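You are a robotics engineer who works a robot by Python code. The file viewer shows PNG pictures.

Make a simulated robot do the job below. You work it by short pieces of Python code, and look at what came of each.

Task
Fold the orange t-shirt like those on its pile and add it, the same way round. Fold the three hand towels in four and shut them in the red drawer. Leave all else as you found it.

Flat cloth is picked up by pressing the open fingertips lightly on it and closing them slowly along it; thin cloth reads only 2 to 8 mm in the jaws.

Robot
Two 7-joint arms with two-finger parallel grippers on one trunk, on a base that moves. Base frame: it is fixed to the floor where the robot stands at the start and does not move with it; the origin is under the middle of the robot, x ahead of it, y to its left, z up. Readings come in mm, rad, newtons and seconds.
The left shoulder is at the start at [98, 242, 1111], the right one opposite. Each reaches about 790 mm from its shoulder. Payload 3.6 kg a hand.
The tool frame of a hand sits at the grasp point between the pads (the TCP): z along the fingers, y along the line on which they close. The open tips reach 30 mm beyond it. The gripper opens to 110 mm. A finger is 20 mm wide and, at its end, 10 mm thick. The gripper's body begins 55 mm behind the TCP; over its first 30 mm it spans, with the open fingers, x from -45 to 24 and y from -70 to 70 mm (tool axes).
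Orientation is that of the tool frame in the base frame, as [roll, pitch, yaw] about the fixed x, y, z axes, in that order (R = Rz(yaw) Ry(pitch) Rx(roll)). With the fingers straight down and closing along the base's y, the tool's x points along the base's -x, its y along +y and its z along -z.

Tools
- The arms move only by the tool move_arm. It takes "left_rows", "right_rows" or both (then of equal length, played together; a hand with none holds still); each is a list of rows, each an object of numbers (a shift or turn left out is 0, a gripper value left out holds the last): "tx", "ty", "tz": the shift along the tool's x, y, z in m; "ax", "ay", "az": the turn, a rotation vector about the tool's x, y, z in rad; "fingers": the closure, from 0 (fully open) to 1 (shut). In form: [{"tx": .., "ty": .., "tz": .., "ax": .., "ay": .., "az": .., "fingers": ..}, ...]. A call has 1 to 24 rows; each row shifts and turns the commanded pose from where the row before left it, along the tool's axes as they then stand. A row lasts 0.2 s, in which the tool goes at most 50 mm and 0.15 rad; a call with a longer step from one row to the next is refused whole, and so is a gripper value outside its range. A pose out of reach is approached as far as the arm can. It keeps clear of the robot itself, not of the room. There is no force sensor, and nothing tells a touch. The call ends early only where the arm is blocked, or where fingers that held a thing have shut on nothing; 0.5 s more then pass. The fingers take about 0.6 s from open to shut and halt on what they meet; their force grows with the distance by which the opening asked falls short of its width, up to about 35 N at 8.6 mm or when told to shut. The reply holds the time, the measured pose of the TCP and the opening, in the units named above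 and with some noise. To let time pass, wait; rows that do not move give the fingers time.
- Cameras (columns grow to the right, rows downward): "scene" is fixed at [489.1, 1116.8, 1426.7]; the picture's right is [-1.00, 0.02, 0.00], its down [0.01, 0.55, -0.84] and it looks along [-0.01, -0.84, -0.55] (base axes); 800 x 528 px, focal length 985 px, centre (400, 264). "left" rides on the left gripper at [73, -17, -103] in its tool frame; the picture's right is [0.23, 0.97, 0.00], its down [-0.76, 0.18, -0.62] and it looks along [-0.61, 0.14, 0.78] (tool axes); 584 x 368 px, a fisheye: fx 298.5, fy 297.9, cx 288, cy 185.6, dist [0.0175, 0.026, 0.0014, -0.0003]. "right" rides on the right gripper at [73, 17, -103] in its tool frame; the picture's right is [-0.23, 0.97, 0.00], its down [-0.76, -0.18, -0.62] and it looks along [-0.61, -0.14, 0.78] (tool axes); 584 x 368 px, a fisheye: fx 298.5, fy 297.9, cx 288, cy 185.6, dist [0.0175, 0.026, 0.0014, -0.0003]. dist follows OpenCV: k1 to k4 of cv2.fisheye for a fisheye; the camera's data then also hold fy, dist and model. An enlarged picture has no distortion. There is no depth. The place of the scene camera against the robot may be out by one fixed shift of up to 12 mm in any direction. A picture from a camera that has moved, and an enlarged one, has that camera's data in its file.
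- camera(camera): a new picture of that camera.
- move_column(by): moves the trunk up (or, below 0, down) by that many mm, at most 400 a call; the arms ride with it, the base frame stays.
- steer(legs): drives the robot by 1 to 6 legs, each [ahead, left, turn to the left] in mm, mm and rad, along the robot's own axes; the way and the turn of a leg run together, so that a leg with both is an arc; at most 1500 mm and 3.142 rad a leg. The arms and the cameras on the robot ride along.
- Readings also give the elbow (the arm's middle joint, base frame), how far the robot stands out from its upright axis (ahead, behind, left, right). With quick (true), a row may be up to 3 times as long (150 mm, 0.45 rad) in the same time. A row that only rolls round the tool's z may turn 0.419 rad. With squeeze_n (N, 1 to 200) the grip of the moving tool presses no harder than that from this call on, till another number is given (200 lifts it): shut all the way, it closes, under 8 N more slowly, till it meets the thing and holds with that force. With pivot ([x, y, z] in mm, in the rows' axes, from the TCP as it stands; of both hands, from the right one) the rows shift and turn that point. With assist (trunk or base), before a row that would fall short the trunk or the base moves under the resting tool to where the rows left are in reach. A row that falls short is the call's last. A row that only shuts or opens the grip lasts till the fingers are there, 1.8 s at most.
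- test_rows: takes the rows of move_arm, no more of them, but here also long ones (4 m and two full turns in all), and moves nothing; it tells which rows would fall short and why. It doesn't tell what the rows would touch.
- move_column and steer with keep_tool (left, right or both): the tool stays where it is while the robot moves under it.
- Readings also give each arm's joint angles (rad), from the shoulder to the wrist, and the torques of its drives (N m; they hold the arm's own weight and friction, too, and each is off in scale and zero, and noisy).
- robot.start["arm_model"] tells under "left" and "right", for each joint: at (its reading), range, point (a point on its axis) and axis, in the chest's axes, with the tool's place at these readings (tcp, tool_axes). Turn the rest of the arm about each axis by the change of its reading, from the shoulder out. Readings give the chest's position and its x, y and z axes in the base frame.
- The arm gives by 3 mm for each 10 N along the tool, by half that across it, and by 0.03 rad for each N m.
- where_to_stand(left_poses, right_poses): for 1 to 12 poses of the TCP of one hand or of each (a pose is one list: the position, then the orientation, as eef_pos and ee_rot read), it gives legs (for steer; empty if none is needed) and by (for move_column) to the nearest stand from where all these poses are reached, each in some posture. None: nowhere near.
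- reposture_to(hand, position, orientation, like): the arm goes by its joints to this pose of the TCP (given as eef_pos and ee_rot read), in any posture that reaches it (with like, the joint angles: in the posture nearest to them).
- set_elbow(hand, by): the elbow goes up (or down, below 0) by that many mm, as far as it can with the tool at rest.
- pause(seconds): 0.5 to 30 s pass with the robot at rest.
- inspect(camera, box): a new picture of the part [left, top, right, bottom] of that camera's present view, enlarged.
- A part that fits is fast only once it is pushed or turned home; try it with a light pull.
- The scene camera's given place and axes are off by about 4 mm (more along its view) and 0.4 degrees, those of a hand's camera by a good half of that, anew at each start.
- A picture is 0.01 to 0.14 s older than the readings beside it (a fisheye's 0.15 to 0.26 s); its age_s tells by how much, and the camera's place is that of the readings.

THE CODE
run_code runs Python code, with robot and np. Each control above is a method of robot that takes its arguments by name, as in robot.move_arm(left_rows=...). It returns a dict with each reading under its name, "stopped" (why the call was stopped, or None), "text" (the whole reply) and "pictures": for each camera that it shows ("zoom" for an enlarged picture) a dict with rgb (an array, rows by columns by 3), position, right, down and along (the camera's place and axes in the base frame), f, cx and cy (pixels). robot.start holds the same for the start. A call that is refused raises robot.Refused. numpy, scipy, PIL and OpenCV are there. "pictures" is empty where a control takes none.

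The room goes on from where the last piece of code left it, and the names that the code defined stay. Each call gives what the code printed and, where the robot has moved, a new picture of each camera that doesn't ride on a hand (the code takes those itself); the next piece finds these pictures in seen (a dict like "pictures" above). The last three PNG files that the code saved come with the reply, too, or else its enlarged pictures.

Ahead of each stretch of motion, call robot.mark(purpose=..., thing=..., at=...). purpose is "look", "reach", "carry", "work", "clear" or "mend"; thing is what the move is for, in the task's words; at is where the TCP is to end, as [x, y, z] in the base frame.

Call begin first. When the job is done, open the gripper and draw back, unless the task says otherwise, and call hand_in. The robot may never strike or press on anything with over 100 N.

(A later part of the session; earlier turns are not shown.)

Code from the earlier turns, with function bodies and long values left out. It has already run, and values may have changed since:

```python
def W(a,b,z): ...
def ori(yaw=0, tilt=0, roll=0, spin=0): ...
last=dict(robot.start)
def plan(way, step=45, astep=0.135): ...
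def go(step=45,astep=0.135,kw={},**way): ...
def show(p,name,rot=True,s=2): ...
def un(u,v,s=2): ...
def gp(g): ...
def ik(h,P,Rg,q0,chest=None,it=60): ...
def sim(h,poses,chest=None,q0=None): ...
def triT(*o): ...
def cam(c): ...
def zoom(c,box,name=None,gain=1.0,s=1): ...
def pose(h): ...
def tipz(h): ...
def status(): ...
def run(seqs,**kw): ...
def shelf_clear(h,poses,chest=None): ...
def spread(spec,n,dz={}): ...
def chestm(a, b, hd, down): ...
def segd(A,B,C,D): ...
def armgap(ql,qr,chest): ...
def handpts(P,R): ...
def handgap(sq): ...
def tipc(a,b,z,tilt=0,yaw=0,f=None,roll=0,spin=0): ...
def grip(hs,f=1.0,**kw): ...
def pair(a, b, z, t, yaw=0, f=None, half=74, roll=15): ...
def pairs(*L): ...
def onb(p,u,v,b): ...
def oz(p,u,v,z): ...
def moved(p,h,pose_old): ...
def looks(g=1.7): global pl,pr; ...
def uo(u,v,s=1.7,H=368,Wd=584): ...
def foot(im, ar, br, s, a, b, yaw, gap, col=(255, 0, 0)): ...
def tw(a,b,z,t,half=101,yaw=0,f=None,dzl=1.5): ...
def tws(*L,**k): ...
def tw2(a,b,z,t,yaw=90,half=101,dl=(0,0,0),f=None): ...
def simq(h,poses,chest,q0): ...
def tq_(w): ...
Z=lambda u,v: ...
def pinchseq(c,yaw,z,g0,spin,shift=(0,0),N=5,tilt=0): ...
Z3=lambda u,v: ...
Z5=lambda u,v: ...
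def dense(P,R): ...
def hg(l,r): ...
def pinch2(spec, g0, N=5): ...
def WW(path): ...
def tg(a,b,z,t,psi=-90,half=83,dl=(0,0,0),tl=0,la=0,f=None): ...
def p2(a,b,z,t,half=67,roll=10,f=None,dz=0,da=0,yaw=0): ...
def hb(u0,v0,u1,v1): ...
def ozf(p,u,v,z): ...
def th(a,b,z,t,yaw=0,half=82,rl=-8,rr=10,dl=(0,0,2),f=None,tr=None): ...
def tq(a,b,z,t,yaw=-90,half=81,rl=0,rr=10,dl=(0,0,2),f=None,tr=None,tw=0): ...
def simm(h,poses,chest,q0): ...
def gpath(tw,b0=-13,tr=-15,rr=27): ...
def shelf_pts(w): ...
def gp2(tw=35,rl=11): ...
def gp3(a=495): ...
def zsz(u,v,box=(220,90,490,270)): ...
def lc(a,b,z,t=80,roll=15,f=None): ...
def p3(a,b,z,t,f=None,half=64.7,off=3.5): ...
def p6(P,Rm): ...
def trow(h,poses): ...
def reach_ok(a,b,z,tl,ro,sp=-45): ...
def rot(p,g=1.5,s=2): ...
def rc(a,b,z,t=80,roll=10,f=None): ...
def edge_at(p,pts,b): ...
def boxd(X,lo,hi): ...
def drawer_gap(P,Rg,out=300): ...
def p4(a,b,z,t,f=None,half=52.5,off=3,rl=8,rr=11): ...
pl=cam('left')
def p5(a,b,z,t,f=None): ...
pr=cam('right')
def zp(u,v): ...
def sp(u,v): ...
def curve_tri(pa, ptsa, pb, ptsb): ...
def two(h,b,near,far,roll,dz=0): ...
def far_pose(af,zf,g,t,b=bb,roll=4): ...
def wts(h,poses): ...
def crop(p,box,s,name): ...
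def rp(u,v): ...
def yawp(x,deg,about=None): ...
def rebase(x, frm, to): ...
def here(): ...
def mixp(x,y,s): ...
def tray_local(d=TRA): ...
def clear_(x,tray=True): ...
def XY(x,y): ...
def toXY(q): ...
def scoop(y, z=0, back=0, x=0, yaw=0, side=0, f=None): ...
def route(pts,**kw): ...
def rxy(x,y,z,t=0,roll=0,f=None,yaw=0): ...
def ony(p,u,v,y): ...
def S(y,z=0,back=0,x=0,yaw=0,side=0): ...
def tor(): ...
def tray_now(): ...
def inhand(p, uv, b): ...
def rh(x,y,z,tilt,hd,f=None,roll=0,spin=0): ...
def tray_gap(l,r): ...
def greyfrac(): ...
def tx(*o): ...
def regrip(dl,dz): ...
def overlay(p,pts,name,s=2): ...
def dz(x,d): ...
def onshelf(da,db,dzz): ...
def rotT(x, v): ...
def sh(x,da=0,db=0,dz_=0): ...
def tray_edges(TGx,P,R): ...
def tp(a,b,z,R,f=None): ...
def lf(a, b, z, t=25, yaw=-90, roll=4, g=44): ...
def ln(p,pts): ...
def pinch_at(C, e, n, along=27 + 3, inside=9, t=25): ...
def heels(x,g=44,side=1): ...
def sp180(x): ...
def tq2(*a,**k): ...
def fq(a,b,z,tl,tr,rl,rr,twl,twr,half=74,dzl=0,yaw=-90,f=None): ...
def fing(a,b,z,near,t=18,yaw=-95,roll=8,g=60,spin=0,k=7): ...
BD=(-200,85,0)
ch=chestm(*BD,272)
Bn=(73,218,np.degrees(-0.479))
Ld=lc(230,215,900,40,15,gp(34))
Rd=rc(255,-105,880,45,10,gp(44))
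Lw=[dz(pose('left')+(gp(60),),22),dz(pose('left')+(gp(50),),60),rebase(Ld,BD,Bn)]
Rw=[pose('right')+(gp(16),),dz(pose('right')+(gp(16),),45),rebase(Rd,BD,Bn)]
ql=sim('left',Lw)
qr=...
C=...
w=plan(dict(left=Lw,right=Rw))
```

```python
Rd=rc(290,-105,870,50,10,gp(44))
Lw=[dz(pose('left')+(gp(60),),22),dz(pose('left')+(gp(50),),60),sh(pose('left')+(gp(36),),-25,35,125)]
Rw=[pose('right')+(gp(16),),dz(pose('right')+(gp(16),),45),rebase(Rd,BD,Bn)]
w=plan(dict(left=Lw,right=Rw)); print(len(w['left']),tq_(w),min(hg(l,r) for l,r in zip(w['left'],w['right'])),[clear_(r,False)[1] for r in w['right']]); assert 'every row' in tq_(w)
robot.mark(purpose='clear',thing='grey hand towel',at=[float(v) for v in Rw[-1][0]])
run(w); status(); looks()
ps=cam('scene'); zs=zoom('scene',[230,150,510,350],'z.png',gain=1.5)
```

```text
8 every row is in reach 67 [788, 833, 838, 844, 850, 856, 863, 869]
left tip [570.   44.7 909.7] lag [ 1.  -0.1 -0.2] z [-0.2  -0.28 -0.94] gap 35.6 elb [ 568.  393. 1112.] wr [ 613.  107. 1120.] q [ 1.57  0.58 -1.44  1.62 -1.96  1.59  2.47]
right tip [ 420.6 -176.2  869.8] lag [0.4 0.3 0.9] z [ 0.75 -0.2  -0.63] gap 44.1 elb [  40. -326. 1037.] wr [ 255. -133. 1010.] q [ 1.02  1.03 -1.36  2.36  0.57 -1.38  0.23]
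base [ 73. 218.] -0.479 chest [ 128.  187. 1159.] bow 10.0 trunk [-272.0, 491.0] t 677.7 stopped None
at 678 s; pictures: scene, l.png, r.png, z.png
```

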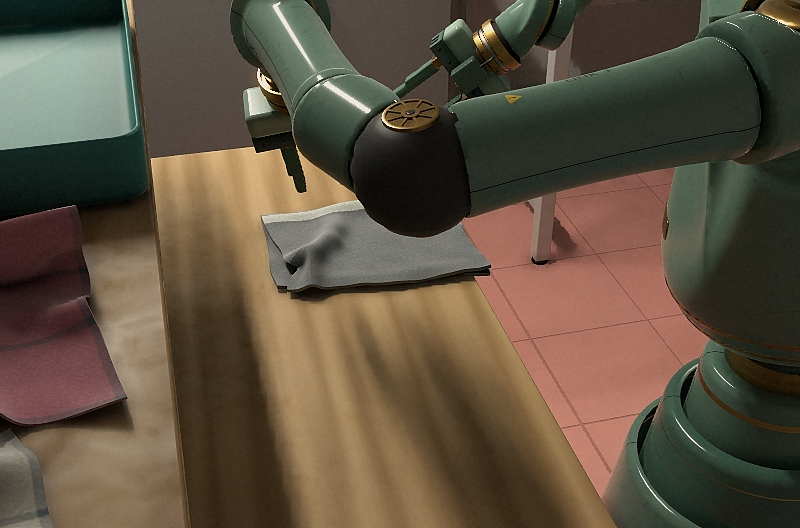

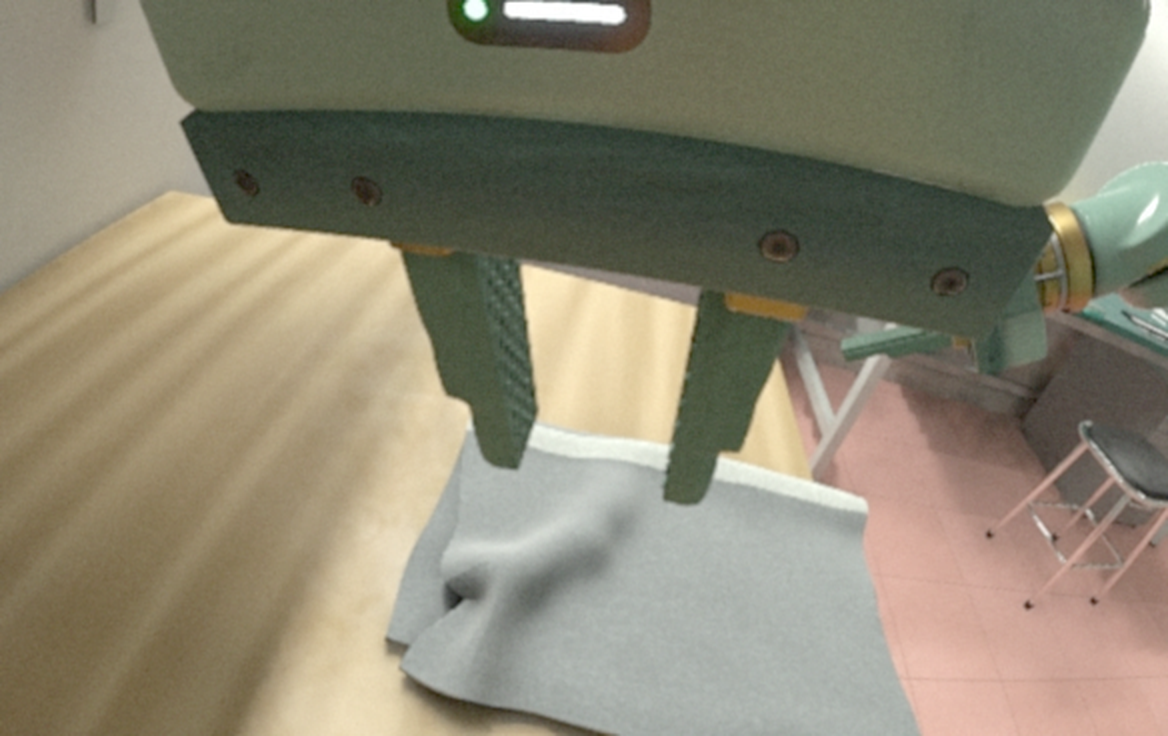

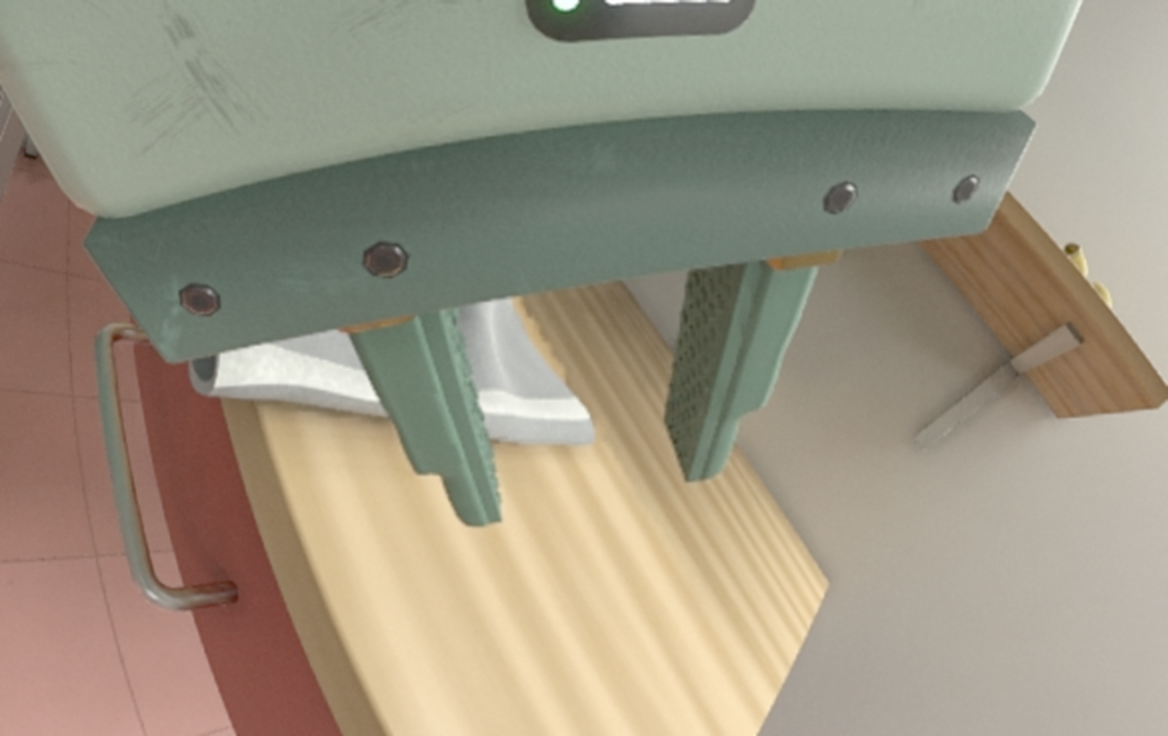

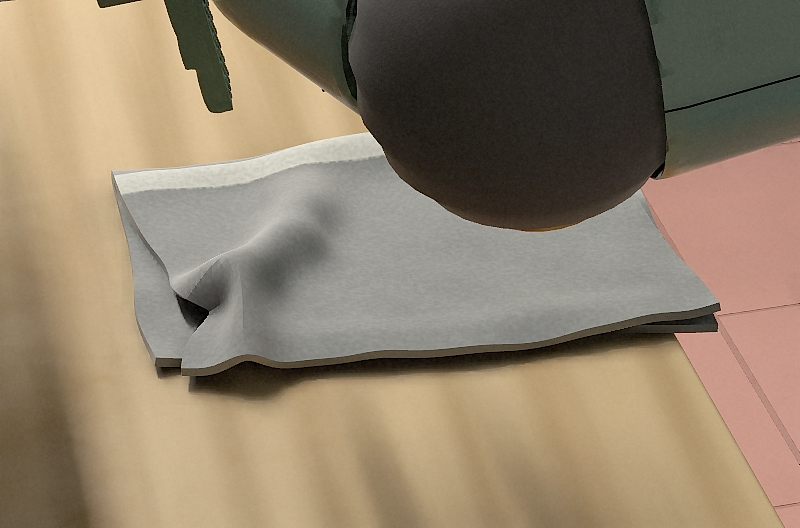

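```python
robot.mark(purpose='reach',thing='red drawer',at=[float(v) for v in rc(390,-105,693,75,10)[0]])
route([BD]); status()
Rw=[rc(305,-105,770,64,10,gp(44)),rc(335,-105,705,74,10,gp(44))]
w=plan(dict(right=Rw)); print(len(w['right']),tq_(w),[min(clear_(r,False)[0].values()) for r in w['right']]); assert 'every row' in tq_(w)
run(w); status(); looks(); ps=cam('scene')
```

```text
left tip [319.3 160.9 909.7] lag [0. 0. 0.] z [-0.05 -0.34 -0.94] gap 35.6 elb [ 157.  469. 1112.] wr [ 329.  236. 1119.] q [ 1.57  0.58 -1.44  1.62 -1.96  1.59  2.47]
right tip [ 289.1 -103.9  869.4] lag [0. 0. 0.] z [ 0.75  0.17 -0.63] gap 44.1 elb [  20. -411. 1037.] wr [ 122. -142. 1010.] q [ 1.02  1.03 -1.36  2.36  0.57 -1.38  0.23]
base [-202.   85.] -0.007 chest [-139.   83. 1159.] bow 10.0 trunk [-272.0, 491.0] t 680.5 stopped None
5 every row is in reach [126, 109, 90, 57, 31]
left tip [319.3 161.1 909.9] lag [-0.1  0.2  0.2] z [-0.05 -0.34 -0.94] gap 35.6 elb [ 157.  469. 1112.] wr [ 329.  236. 1120.] q [ 1.57  0.58 -1.44  1.62 -1.96  1.6   2.47]
right tip [ 335.1 -104.9  704.8] lag [0.1 0.1 0.4] z [ 0.95  0.17 -0.27] gap 44.1 elb [  -4. -343.  931.] wr [ 126. -143.  766.] q [ 0.65  0.72 -1.44  1.59 -0.74 -0.99  0.78]
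base [-202.   85.] -0.007 chest [-139.   83. 1159.] bow 10.0 trunk [-272.0, 491.0] t 682.1 stopped None
at 682 s; pictures: scene, l.png, r.png
```

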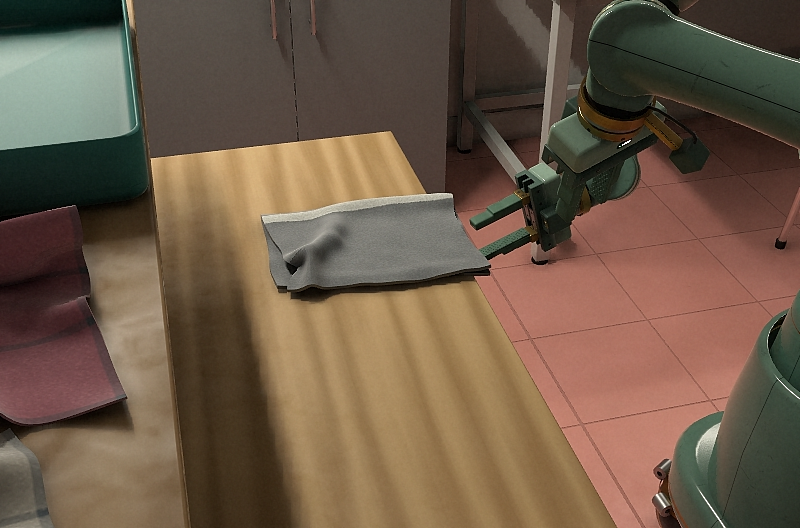

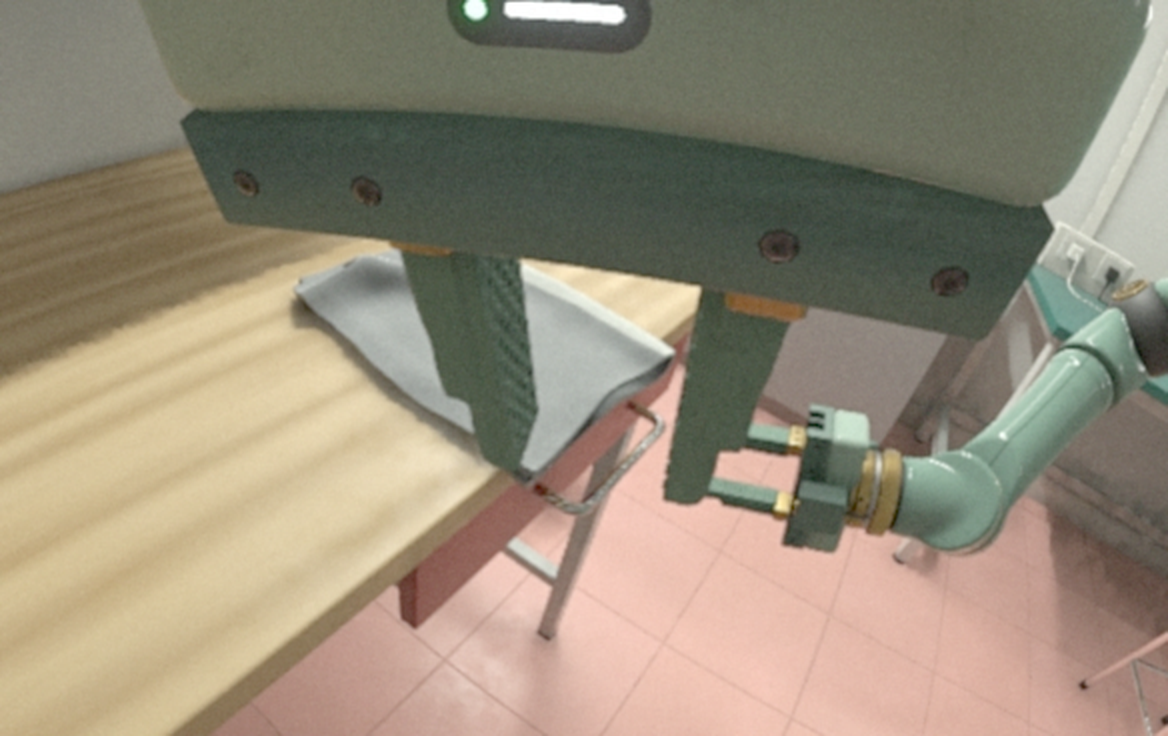

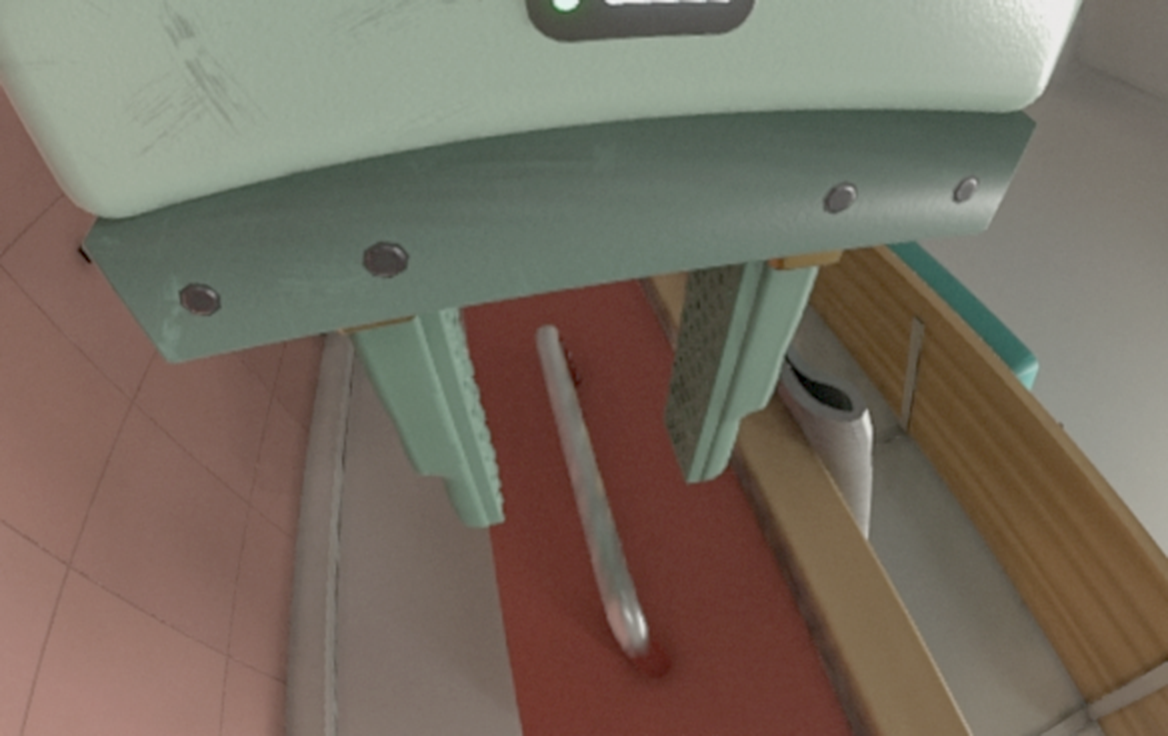

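```python
curve_tri(pl,[un(*q) for q in [(600,496),(625,469),(650,441)]],pr,[un(*q) for q in [(547,335),(565,410),(592,505),(622,610)]])
```

```text
(array([369.6, -17.6, 698.5]), [0.1, 0.1]) 18
   (array([369.4, -55.6, 698. ]), [0.1, 0.1]) 76
   (array([369.3, -98.8, 698.3]), [0.1, 0.1]) 145
at 682 s; pictures: none, as the robot has not moved
```

```python
go(step=30,right=[rc(390,-103,693,75,10,gp(40))]); grip(['right']); status()
assert 7<last['right_finger_gap']<13
robot.mark(purpose='work',thing='red drawer',at=[float(v) for v in rc(90,-103,693,75,10)[0]])
w=plan(dict(right=[rc(375,-103,693,75,10),rc(350,-103,693,75,10),rc(130,-103,693,75,10),rc(105,-103,693,75,10),rc(90,-103,693,75,10)]),step=32); assert 'every row' in tq_(w)
run(w); status(); looks(); ps=cam('scene')
```

```text
left tip [319.3 161.1 909.8] lag [-0.1  0.2  0.1] z [-0.05 -0.34 -0.94] gap 35.6 elb [ 157.  469. 1112.] wr [ 329.  236. 1120.] q [ 1.57  0.58 -1.44  1.62 -1.96  1.59  2.47]
right tip [ 390.  -102.5  693.7] lag [-0.   0.4  1.2] z [ 0.95  0.18 -0.26] gap 9.7 elb [  28. -313.  927.] wr [ 181. -142.  751.] q [ 0.74  0.61 -1.45  1.35 -0.82 -0.88  0.87]
base [-202.   85.] -0.007 chest [-139.   84. 1159.] bow 10.0 trunk [-272.0, 491.0] t 683.5 stopped None
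left tip [319.  161.2 910. ] lag [-0.3  0.3  0.3] z [-0.05 -0.34 -0.94] gap 35.6 elb [ 157.  469. 1112.] wr [ 329.  237. 1120.] q [ 1.57  0.58 -1.44  1.61 -1.96  1.59  2.47]
right tip [  91.1 -103.1  695.8] lag [1.  0.1 3.1] z [ 0.95  0.17 -0.25] gap 9.7 elb [-126. -371.  926.] wr [-119. -141.  751.] q [ 0.15  0.84 -1.54  1.86 -1.02 -1.51  0.99]
base [-202.   85.] -0.007 chest [-139.   84. 1159.] bow 10.0 trunk [-272.0, 491.0] t 686.1 stopped None
at 686 s; pictures: scene, l.png, r.png
```

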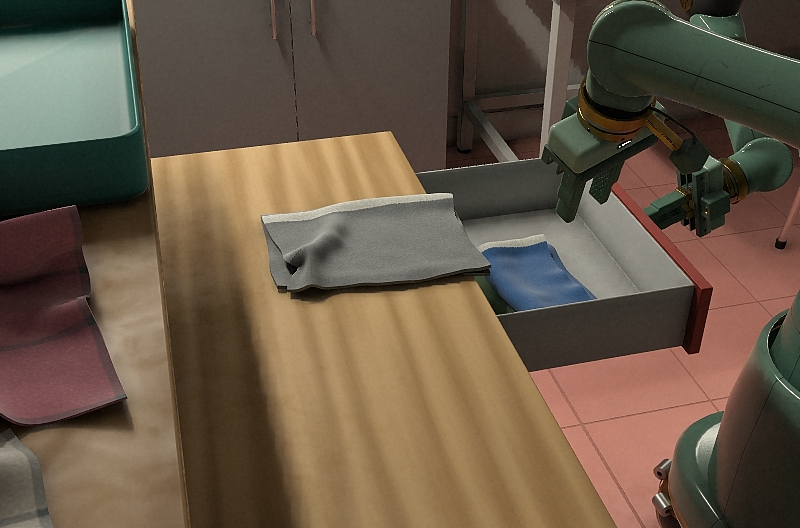

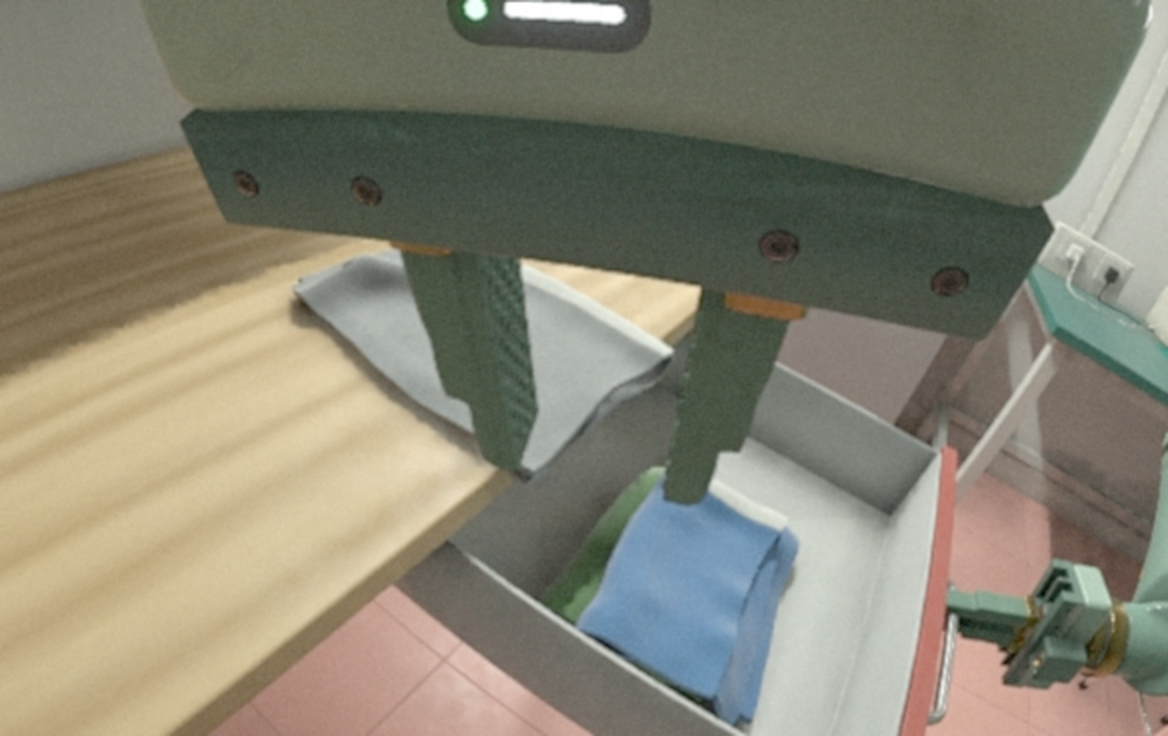

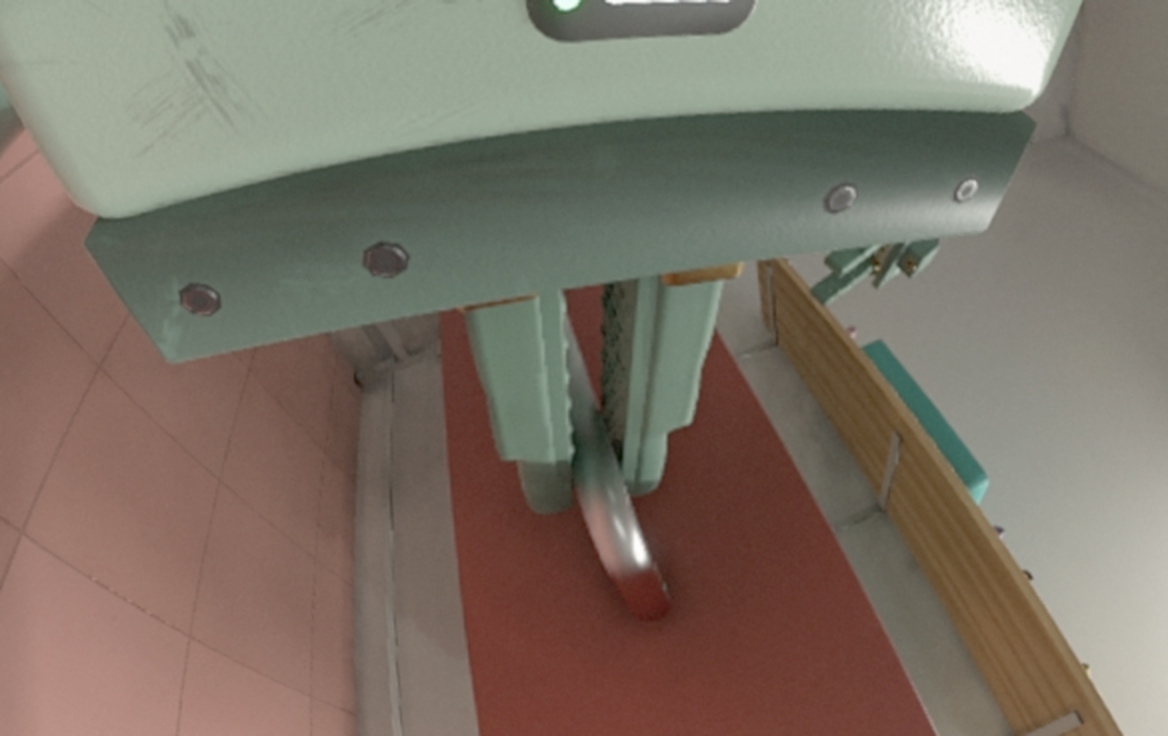

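```python
zl=zoom('left',hb(520,436,830,736),'zl.png',gain=1.1)
zs=zoom('scene',[450,190,660,340],'zs.png',gain=1.5)
print('blue top corner (fold end, near)',triT((pl,*un(787,520)),(ps,544,236)))
print('floor corner',oz(pl,*un(888,514),657),oz(ps,578,207,657))
for n,uv,z in [('blue low near R',(797,540),675),('blue low near L',(750,720),675),('blue top near L',(716,697),695),('blue fold L',(580,627),700),('green fold L',(541,598),675),('green fold R',(652,470),675),('blue fold R',(660,487),700)]: print(n,oz(pl,*un(*uv),z))
```

```text
blue top corner (fold end, near) (array([ 240.4, -102.8,  698.9]), [3.2, 3.2])
floor corner [ 139. -230.  657.] [ 129. -237.  657.]
blue low near R [ 221. -110.  675.]
blue low near L [199.  61. 675.]
blue top near L [229.  71. 695.]
blue fold L [322.  83. 700.]
green fold L [358.  67. 675.]
green fold R [357. -95. 675.]
blue fold R [338. -57. 700.]
at 686 s; pictures: zl.png, zs.png
```

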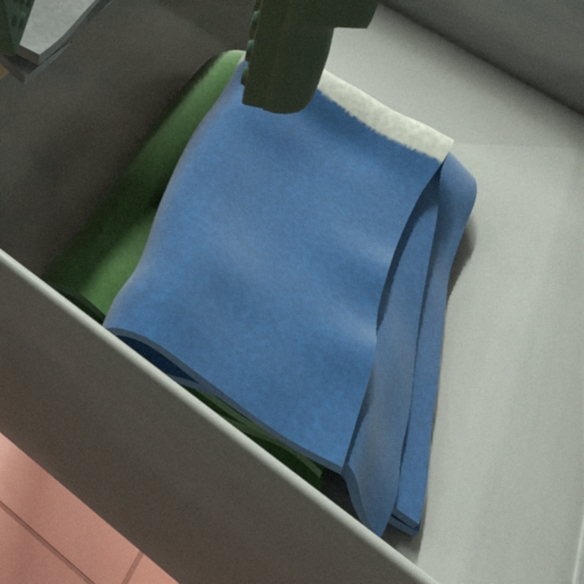

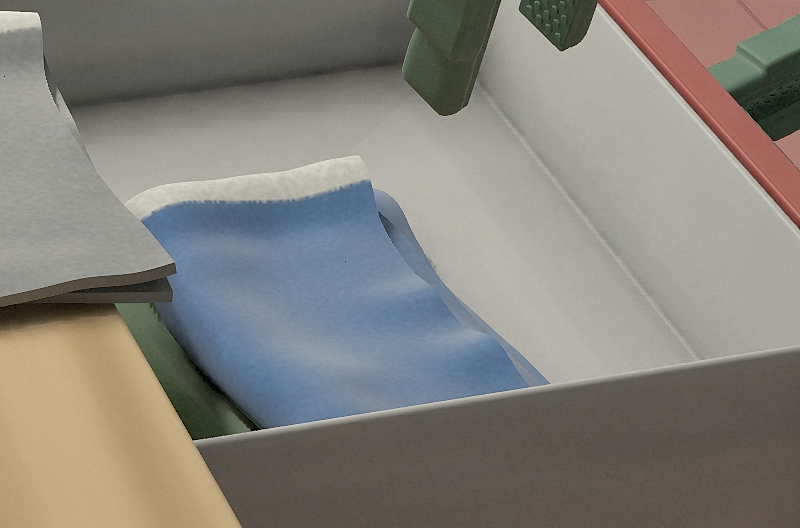

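```python
def ls(a,b,z,t,yaw=-8,g=78):
    R=ori(yaw,t,0,180); return (W(a,b,z)-(30*R[:,2]-10*R[:,0]),R,gp(g))
S_=[ls(262,-14,790,32),ls(270,-14,679,32),ls(345,-14,679,41),ls(418,-14,679,50),ls(395,-14,715,50),ls(320,0,760,55)]
for down in (272,222):
    ch=chestm(-202,85,-0.4,down)
    q,e,pts=ik('left',*S_[0][:2],[1.3,0.2,-1.5,1.5,0.8,-1.0,-0.6],ch); print(down,e,q.round(2))
    sim('left',S_,ch,q)
print([(drawer_gap(x[0],x[1],300),clear_(x,False)[0]['table']) for x in S_])
```

```text
272 0.027481204896179647 [ 1.47 -0.06 -1.87  1.6   1.2  -1.64 -0.9 ]
left [255. -13. 821.] err 0 worst 0 q [ 1.47 -0.06 -1.87  1.6   1.2  -1.64 -0.9 ] elb [ 177.  277. 1065.] wr [155.   1. 982.] d 459.0
left [263. -13. 710.] err 0 worst 0 q [ 1.27 -0.13 -2.    1.28  0.94 -1.35 -1.02] elb [ 146.  257. 1005.] wr [163.   1. 871.] d 516.0
left [333. -12. 708.] err 0 worst 0 q [ 1.26 -0.18 -2.03  1.03  0.77 -1.16 -1.09] elb [ 141.  242. 1004.] wr [210.   5. 852.] d 551.0
left [402. -12. 706.] err 0 worst 0 q [ 1.19 -0.32 -2.09  0.58  0.59 -0.85 -1.17] elb [117. 201. 993.] wr [258.   9. 828.] d 592.0
left [379. -12. 742.] err 0 worst 0 q [ 1.3  -0.19 -2.03  0.97  0.64 -1.12 -1.04] elb [ 147.  239. 1015.] wr [235.   9. 864.] d 558.0
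left [301.   3. 785.] err 0 worst 0 q [ 1.32 -0.04 -1.99  1.49  0.63 -1.61 -0.75] elb [ 159.  286. 1017.] wr [147.  24. 894.] d 480.0
222 0.0020510600505459628 [ 1.6  -0.05 -1.8   1.75  1.35 -1.8  -0.8 ]
left [255. -13. 821.] err 0 worst 0 q [ 1.6  -0.05 -1.8   1.75  1.35 -1.8  -0.8 ] elb [ 203.  281. 1038.] wr [155.   1. 982.] d 431.0
left [263. -13. 710.] err 0 worst 0 q [ 1.39 -0.08 -1.93  1.5   1.05 -1.56 -0.92] elb [180. 271. 974.] wr [163.   1. 871.] d 479.0
left [333. -12. 708.] err 0 worst 0 q [ 1.4  -0.1  -1.95  1.3   0.86 -1.38 -1.01] elb [179. 265. 975.] wr [210.   5. 852.] d 512.0
left [402. -12. 706.] err 0 worst 0 q [ 1.38 -0.17 -2.    1.02  0.66 -1.16 -1.06] elb [172. 245. 971.] wr [258.   9. 828.] d 552.0
left [379. -12. 742.] err 0 worst 0 q [ 1.44 -0.1  -1.95  1.26  0.73 -1.35 -0.99] elb [185. 266. 988.] wr [235.   9. 864.] d 520.0
left [301.   3. 785.] err 0 worst 0 q [ 1.43  0.   -1.91  1.69  0.76 -1.81 -0.72] elb [188. 297. 984.] wr [147.  24. 894.] d 443.0
[([106, 199, 101, 137], 137), ([40, 167, 35, 137], 137), ([36, 168, 82, 81], 81), ([33, 169, 143, 21], 21), ([38, 173, 123, 30], 30), ([42, 192, 73, 80], 80)]
at 686 s; pictures: none, as the robot has not moved
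```

```python
Lw=[ls(270,10,830,28,yaw=-14),ls(266,-14,735,32)]
sim('left',Lw+[ls(270,-14,679,32),ls(410,-14,679,52)])
w=plan(dict(left=Lw)); print(len(w['left']),tq_(w),[min(drawer_gap(*x[:2])) for x in w['left']]); assert 'every row' in tq_(w)
robot.mark(purpose='reach',thing='folded hand towels in the drawer (make room)',at=[float(v) for v in ls(270,-14,679,32)[0]])
run(w); status(); looks()
overlay(pl,heels(ls(270,-14,697,32),78,-1),'l.png')
```

```text
left [265.  11. 861.] err 0 worst 0 q [ 1.8  -0.02 -2.04  1.72 -2.5   1.32  1.37] elb [ 193.  290. 1161.] wr [ 178.   33. 1029.] d 436.0
left [259. -13. 766.] err 0 worst 0 q [ 1.57 -0.19 -2.17  1.47 -2.71  1.32  1.57] elb [ 175.  242. 1087.] wr [159.   1. 927.] d 484.0
left [263. -13. 710.] err 0 worst 0 q [ 1.42 -0.22 -2.22  1.29 -2.76  1.22  1.58] elb [ 159.  233. 1044.] wr [163.   1. 871.] d 515.0
left [393. -12. 705.] err 0 worst 0 q [ 1.3  -0.37 -2.45  0.67 -2.85  0.86  1.79] elb [ 127.  192. 1013.] wr [244.   9. 822.] d 586.0
21 every row is in reach [159, 156, 154, 149, 143, 139, 134, 130, 126, 123, 121, 120, 120, 120, 121, 124, 127, 131, 111, 82, 59]
left tip [273.9 -15.3 735.6] lag [-0.6 -0.1  0.6] z [ 0.53 -0.07 -0.85] gap 78.1 elb [ 176.  242. 1087.] wr [158.   1. 927.] q [ 1.57 -0.19 -2.17  1.48 -2.72  1.32  1.57]
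right tip [  90.9 -103.1  695.8] lag [0.9 0.  3.2] z [ 0.95  0.17 -0.25] gap 9.7 elb [-127. -372.  926.] wr [-119. -140.  752.] q [ 0.15  0.84 -1.54  1.87 -1.01 -1.5   0.99]
base [-202.   85.] -0.007 chest [-139.   84. 1159.] bow 10.0 trunk [-272.0, 491.0] t 690.8 stopped None
at 691 s; pictures: scene, r.png, l.png
```

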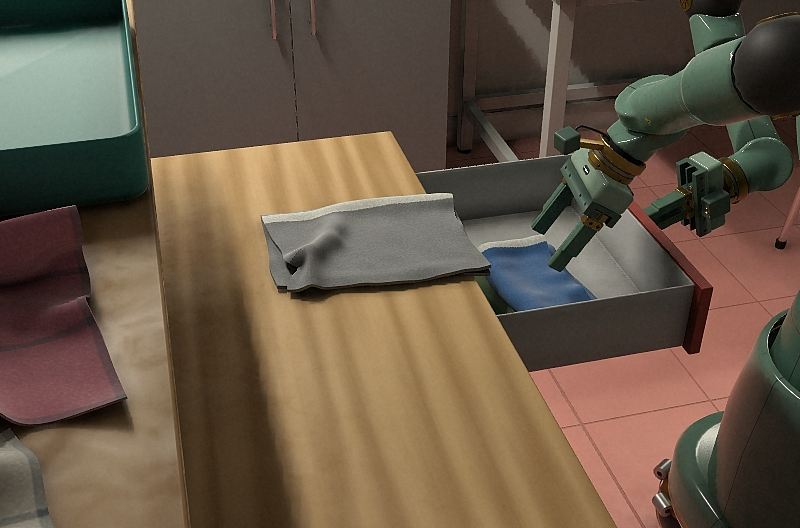

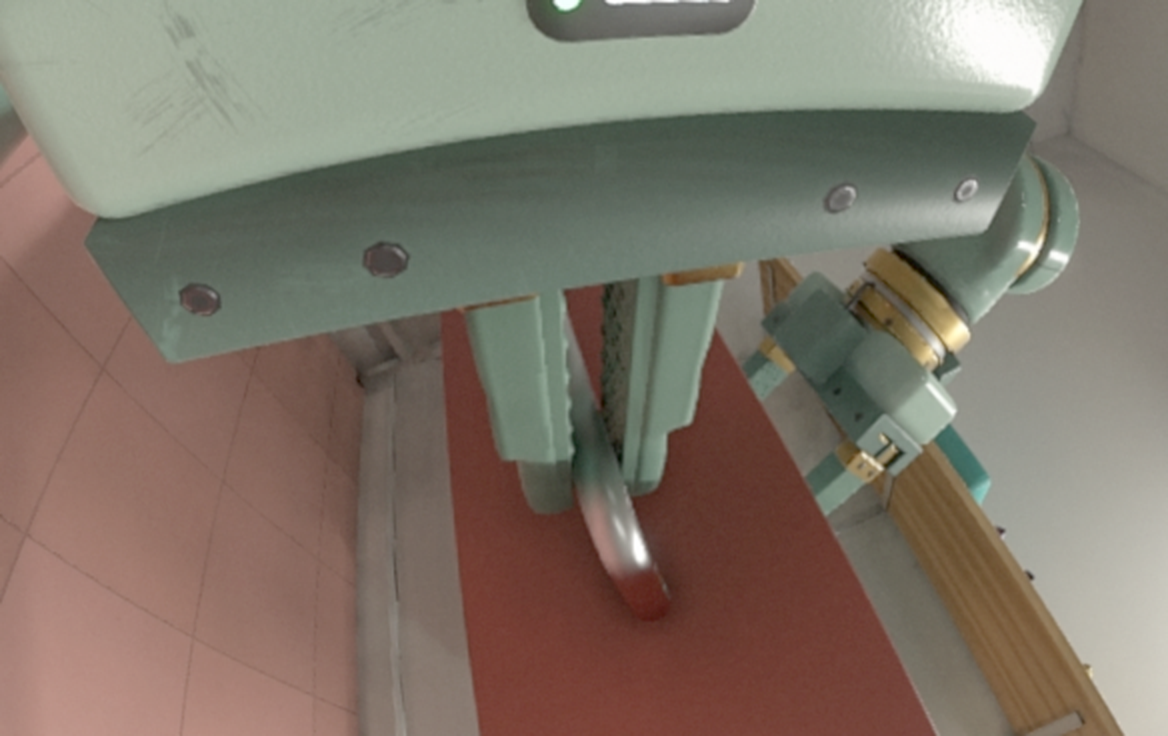

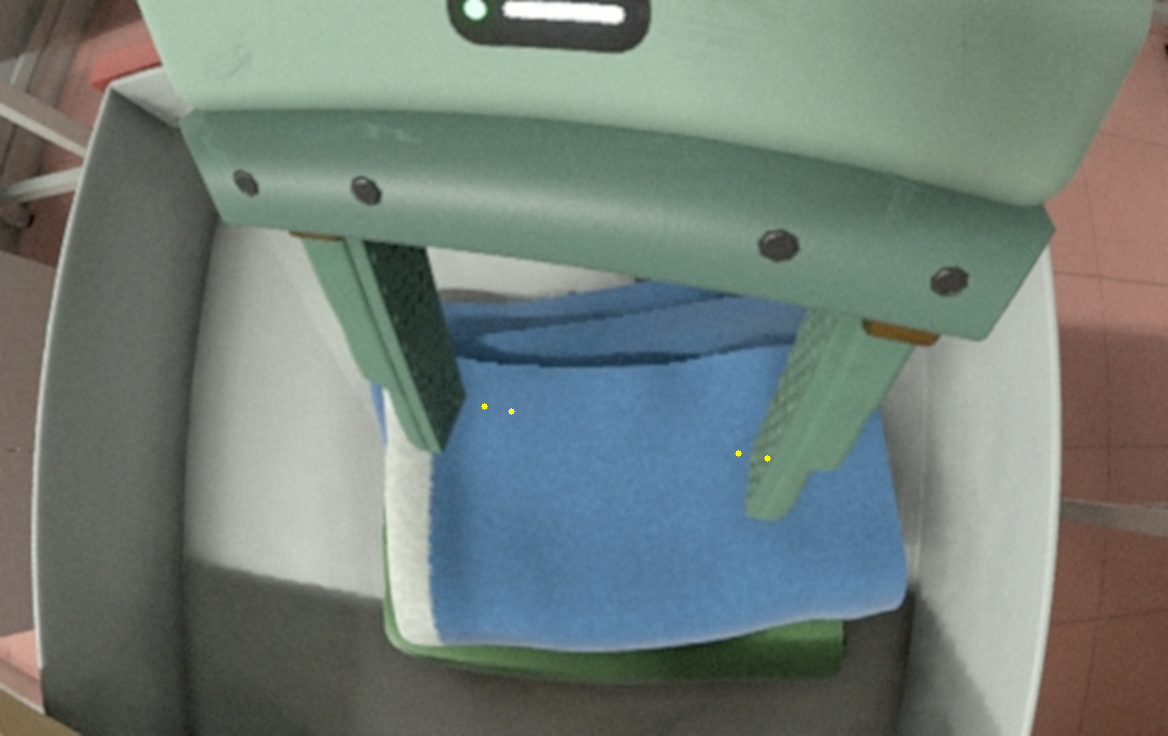

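```python
w=plan(dict(left=[ls(272,-14,679,32),ls(340,-14,679,40),ls(412,-14,679,50)]),step=20); print(tq_(w)); assert 'every row' in tq_(w)
robot.mark(purpose='work',thing='folded hand towels in the drawer (make room)',at=[float(v) for v in ls(412,-14,679,50)[0]])
go(step=18,left=[ls(272,-14,700,32),ls(272,-14,682,32)]); status()
```

```text
every row is in reach
left tip [280.  -16.  684.5] lag [-0.4 -0.7  2.5] z [ 0.53 -0.08 -0.85] gap 78.1 elb [ 162.  235. 1046.] wr [163.   1. 876.] q [ 1.43 -0.21 -2.21  1.3  -2.77  1.23  1.57]
right tip [  90.9 -103.1  695.8] lag [0.9 0.  3.2] z [ 0.95  0.17 -0.25] gap 9.7 elb [-126. -372.  926.] wr [-119. -140.  752.] q [ 0.15  0.84 -1.54  1.87 -1.01 -1.5   0.99]
base [-202.   85.] -0.007 chest [-139.   84. 1158.] bow 10.0 trunk [-272.0, 491.0] t 691.7 stopped None
at 692 s; pictures: scene
```

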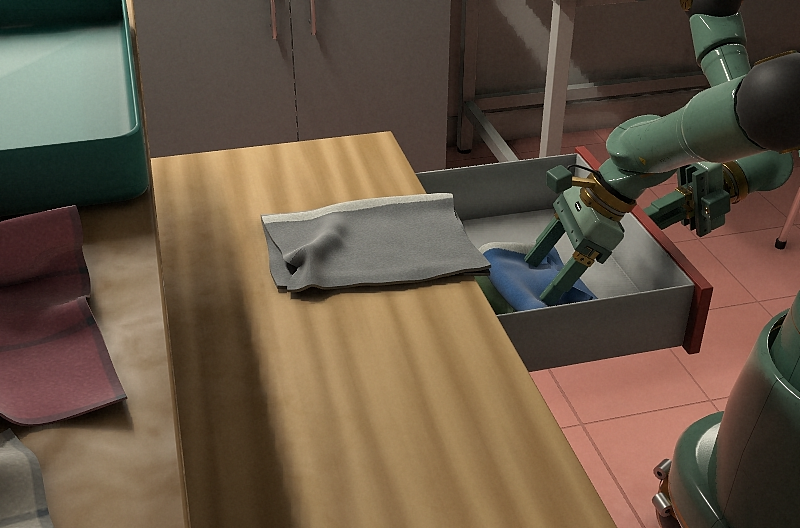

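```python
pl0=cam('left'); show(pl0,'l0.png')
go(step=14,left=[ls(312,-14,682.5,36)]); status(); pl=cam('left'); show(pl,'l.png')
```

```text
left tip [319.  -16.  684.7] lag [-1.  -0.9  2.3] z [ 0.58 -0.08 -0.81] gap 77.9 elb [ 159.  233. 1040.] wr [190.   3. 869.] q [ 1.41 -0.22 -2.2   1.18 -2.79  1.16  1.54]
right tip [  90.9 -103.1  695.8] lag [0.9 0.  3.2] z [ 0.95  0.17 -0.25] gap 9.7 elb [-126. -372.  926.] wr [-119. -140.  751.] q [ 0.15  0.84 -1.54  1.87 -1.01 -1.5   0.98]
base [-202.   85.] -0.007 chest [-139.   84. 1158.] bow 10.0 trunk [-272.0, 491.0] t 692.7 stopped None
at 693 s; pictures: scene, l0.png, l.png
```

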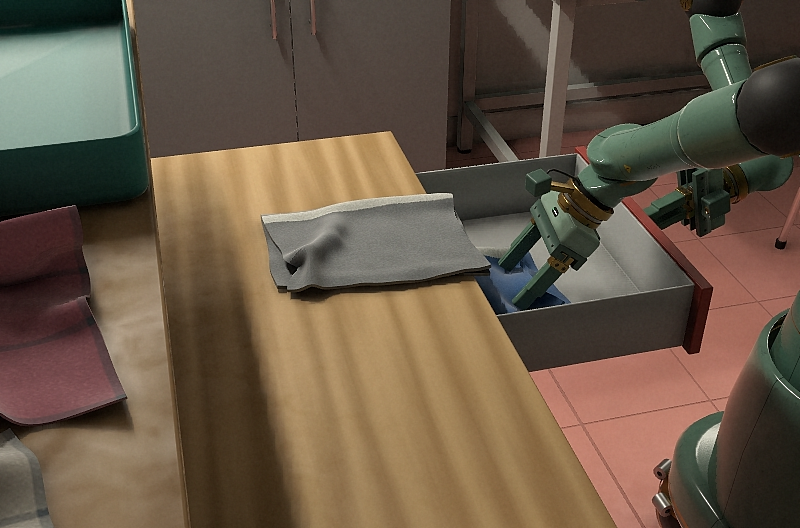

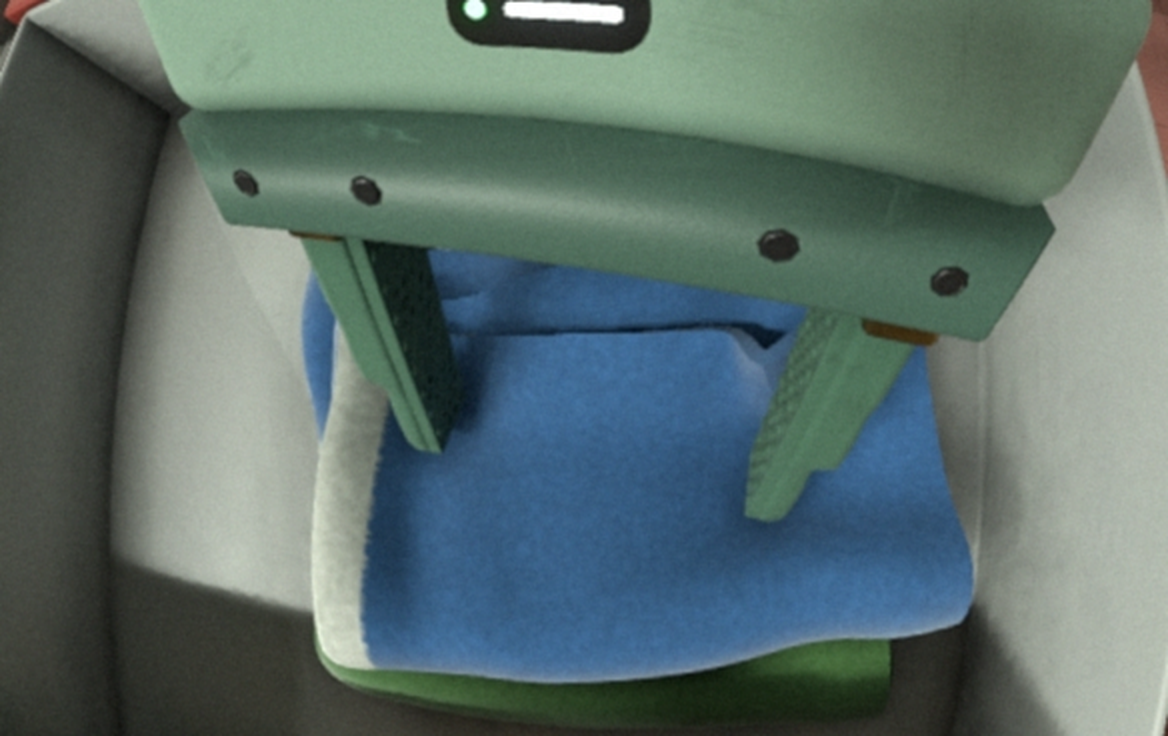

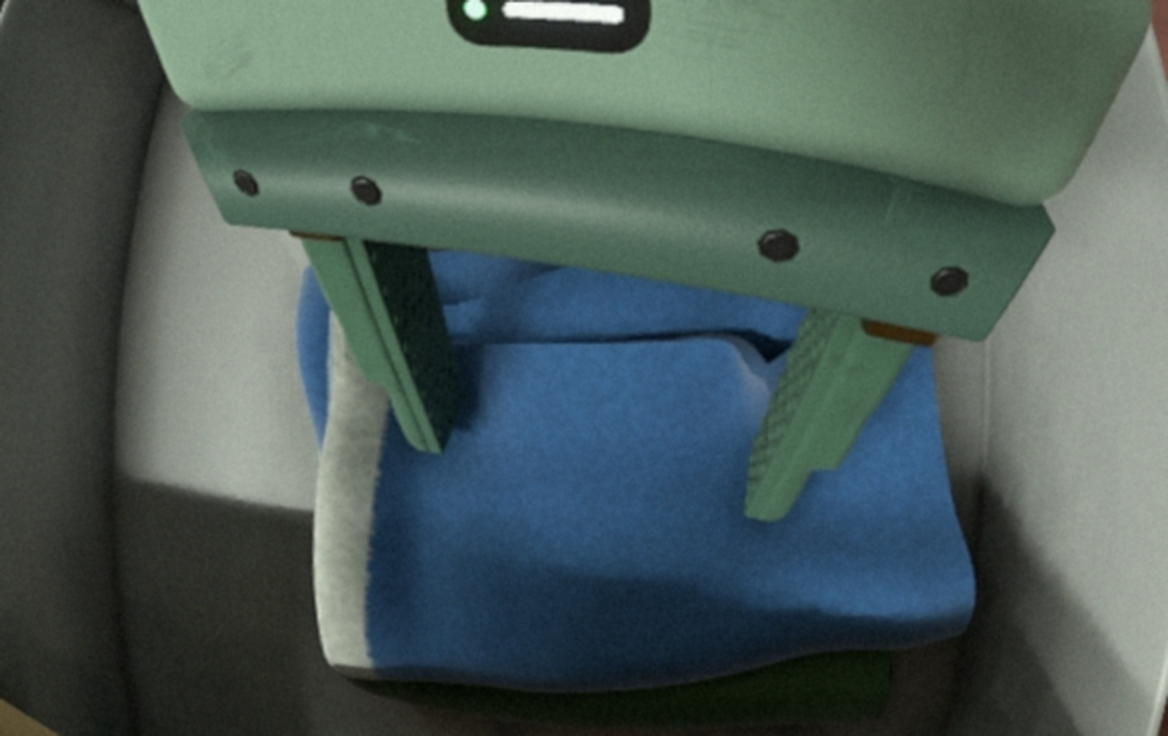

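```python
w=plan(dict(left=[ls(365,-16,682.7,43),ls(414,-18,682.7,51)]),step=20); assert 'every row' in tq_(w)
ok=run(w); status(); pl=cam('left'); q=dict(pl); q['rgb']=(255*(pl['rgb']/255.)**(1/1.7)).astype(np.uint8); show(q,'l0.png')
if ok:
    Lw=[ls(408,-18,708,52),ls(370,-15,735,52,g=60),ls(300,-5,790,45,g=36)]
    w=plan(dict(left=Lw),step=35); print([min(drawer_gap(*x[:2])) for x in w['left']]); assert 'every row' in tq_(w)
    robot.mark(purpose='clear',thing='folded hand towels in the drawer',at=[float(v) for v in Lw[-1][0]])
    run(w); status(); looks()
```

```text
left tip [419.2 -19.5 684.9] lag [-1.  -0.7  2.2] z [ 0.77 -0.11 -0.63] gap 77.9 elb [ 126.  194. 1011.] wr [249.   4. 832.] q [ 1.28 -0.36 -2.34  0.66 -2.86  0.87  1.68]
right tip [  90.8 -103.1  695.8] lag [0.8 0.  3.2] z [ 0.95  0.17 -0.25] gap 9.7 elb [-126. -371.  926.] wr [-119. -141.  751.] q [ 0.15  0.84 -1.54  1.86 -1.01 -1.5   0.99]
base [-202.   85.] -0.007 chest [-140.   84. 1159.] bow 9.9 trunk [-272.0, 491.0] t 694.4 stopped None
[24, 26, 32, 51, 66, 85]
left tip [306.8  -5.6 790. ] lag [-0.2  0.3  0. ] z [ 0.7  -0.1  -0.71] gap 36.4 elb [ 179.  225. 1150.] wr [152.  16. 953.] q [ 1.79 -0.25 -2.32  1.61 -2.81  1.34  1.85]
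right tip [  90.8 -103.   695.9] lag [0.8 0.  3.2] z [ 0.95  0.17 -0.25] gap 9.7 elb [-126. -371.  926.] wr [-120. -140.  751.] q [ 0.15  0.84 -1.54  1.87 -1.02 -1.5   0.99]
base [-202.   85.] -0.007 chest [-139.   84. 1159.] bow 10.0 trunk [-272.0, 491.0] t 696.2 stopped None
at 696 s; pictures: scene, l0.png, l.png, r.png
```

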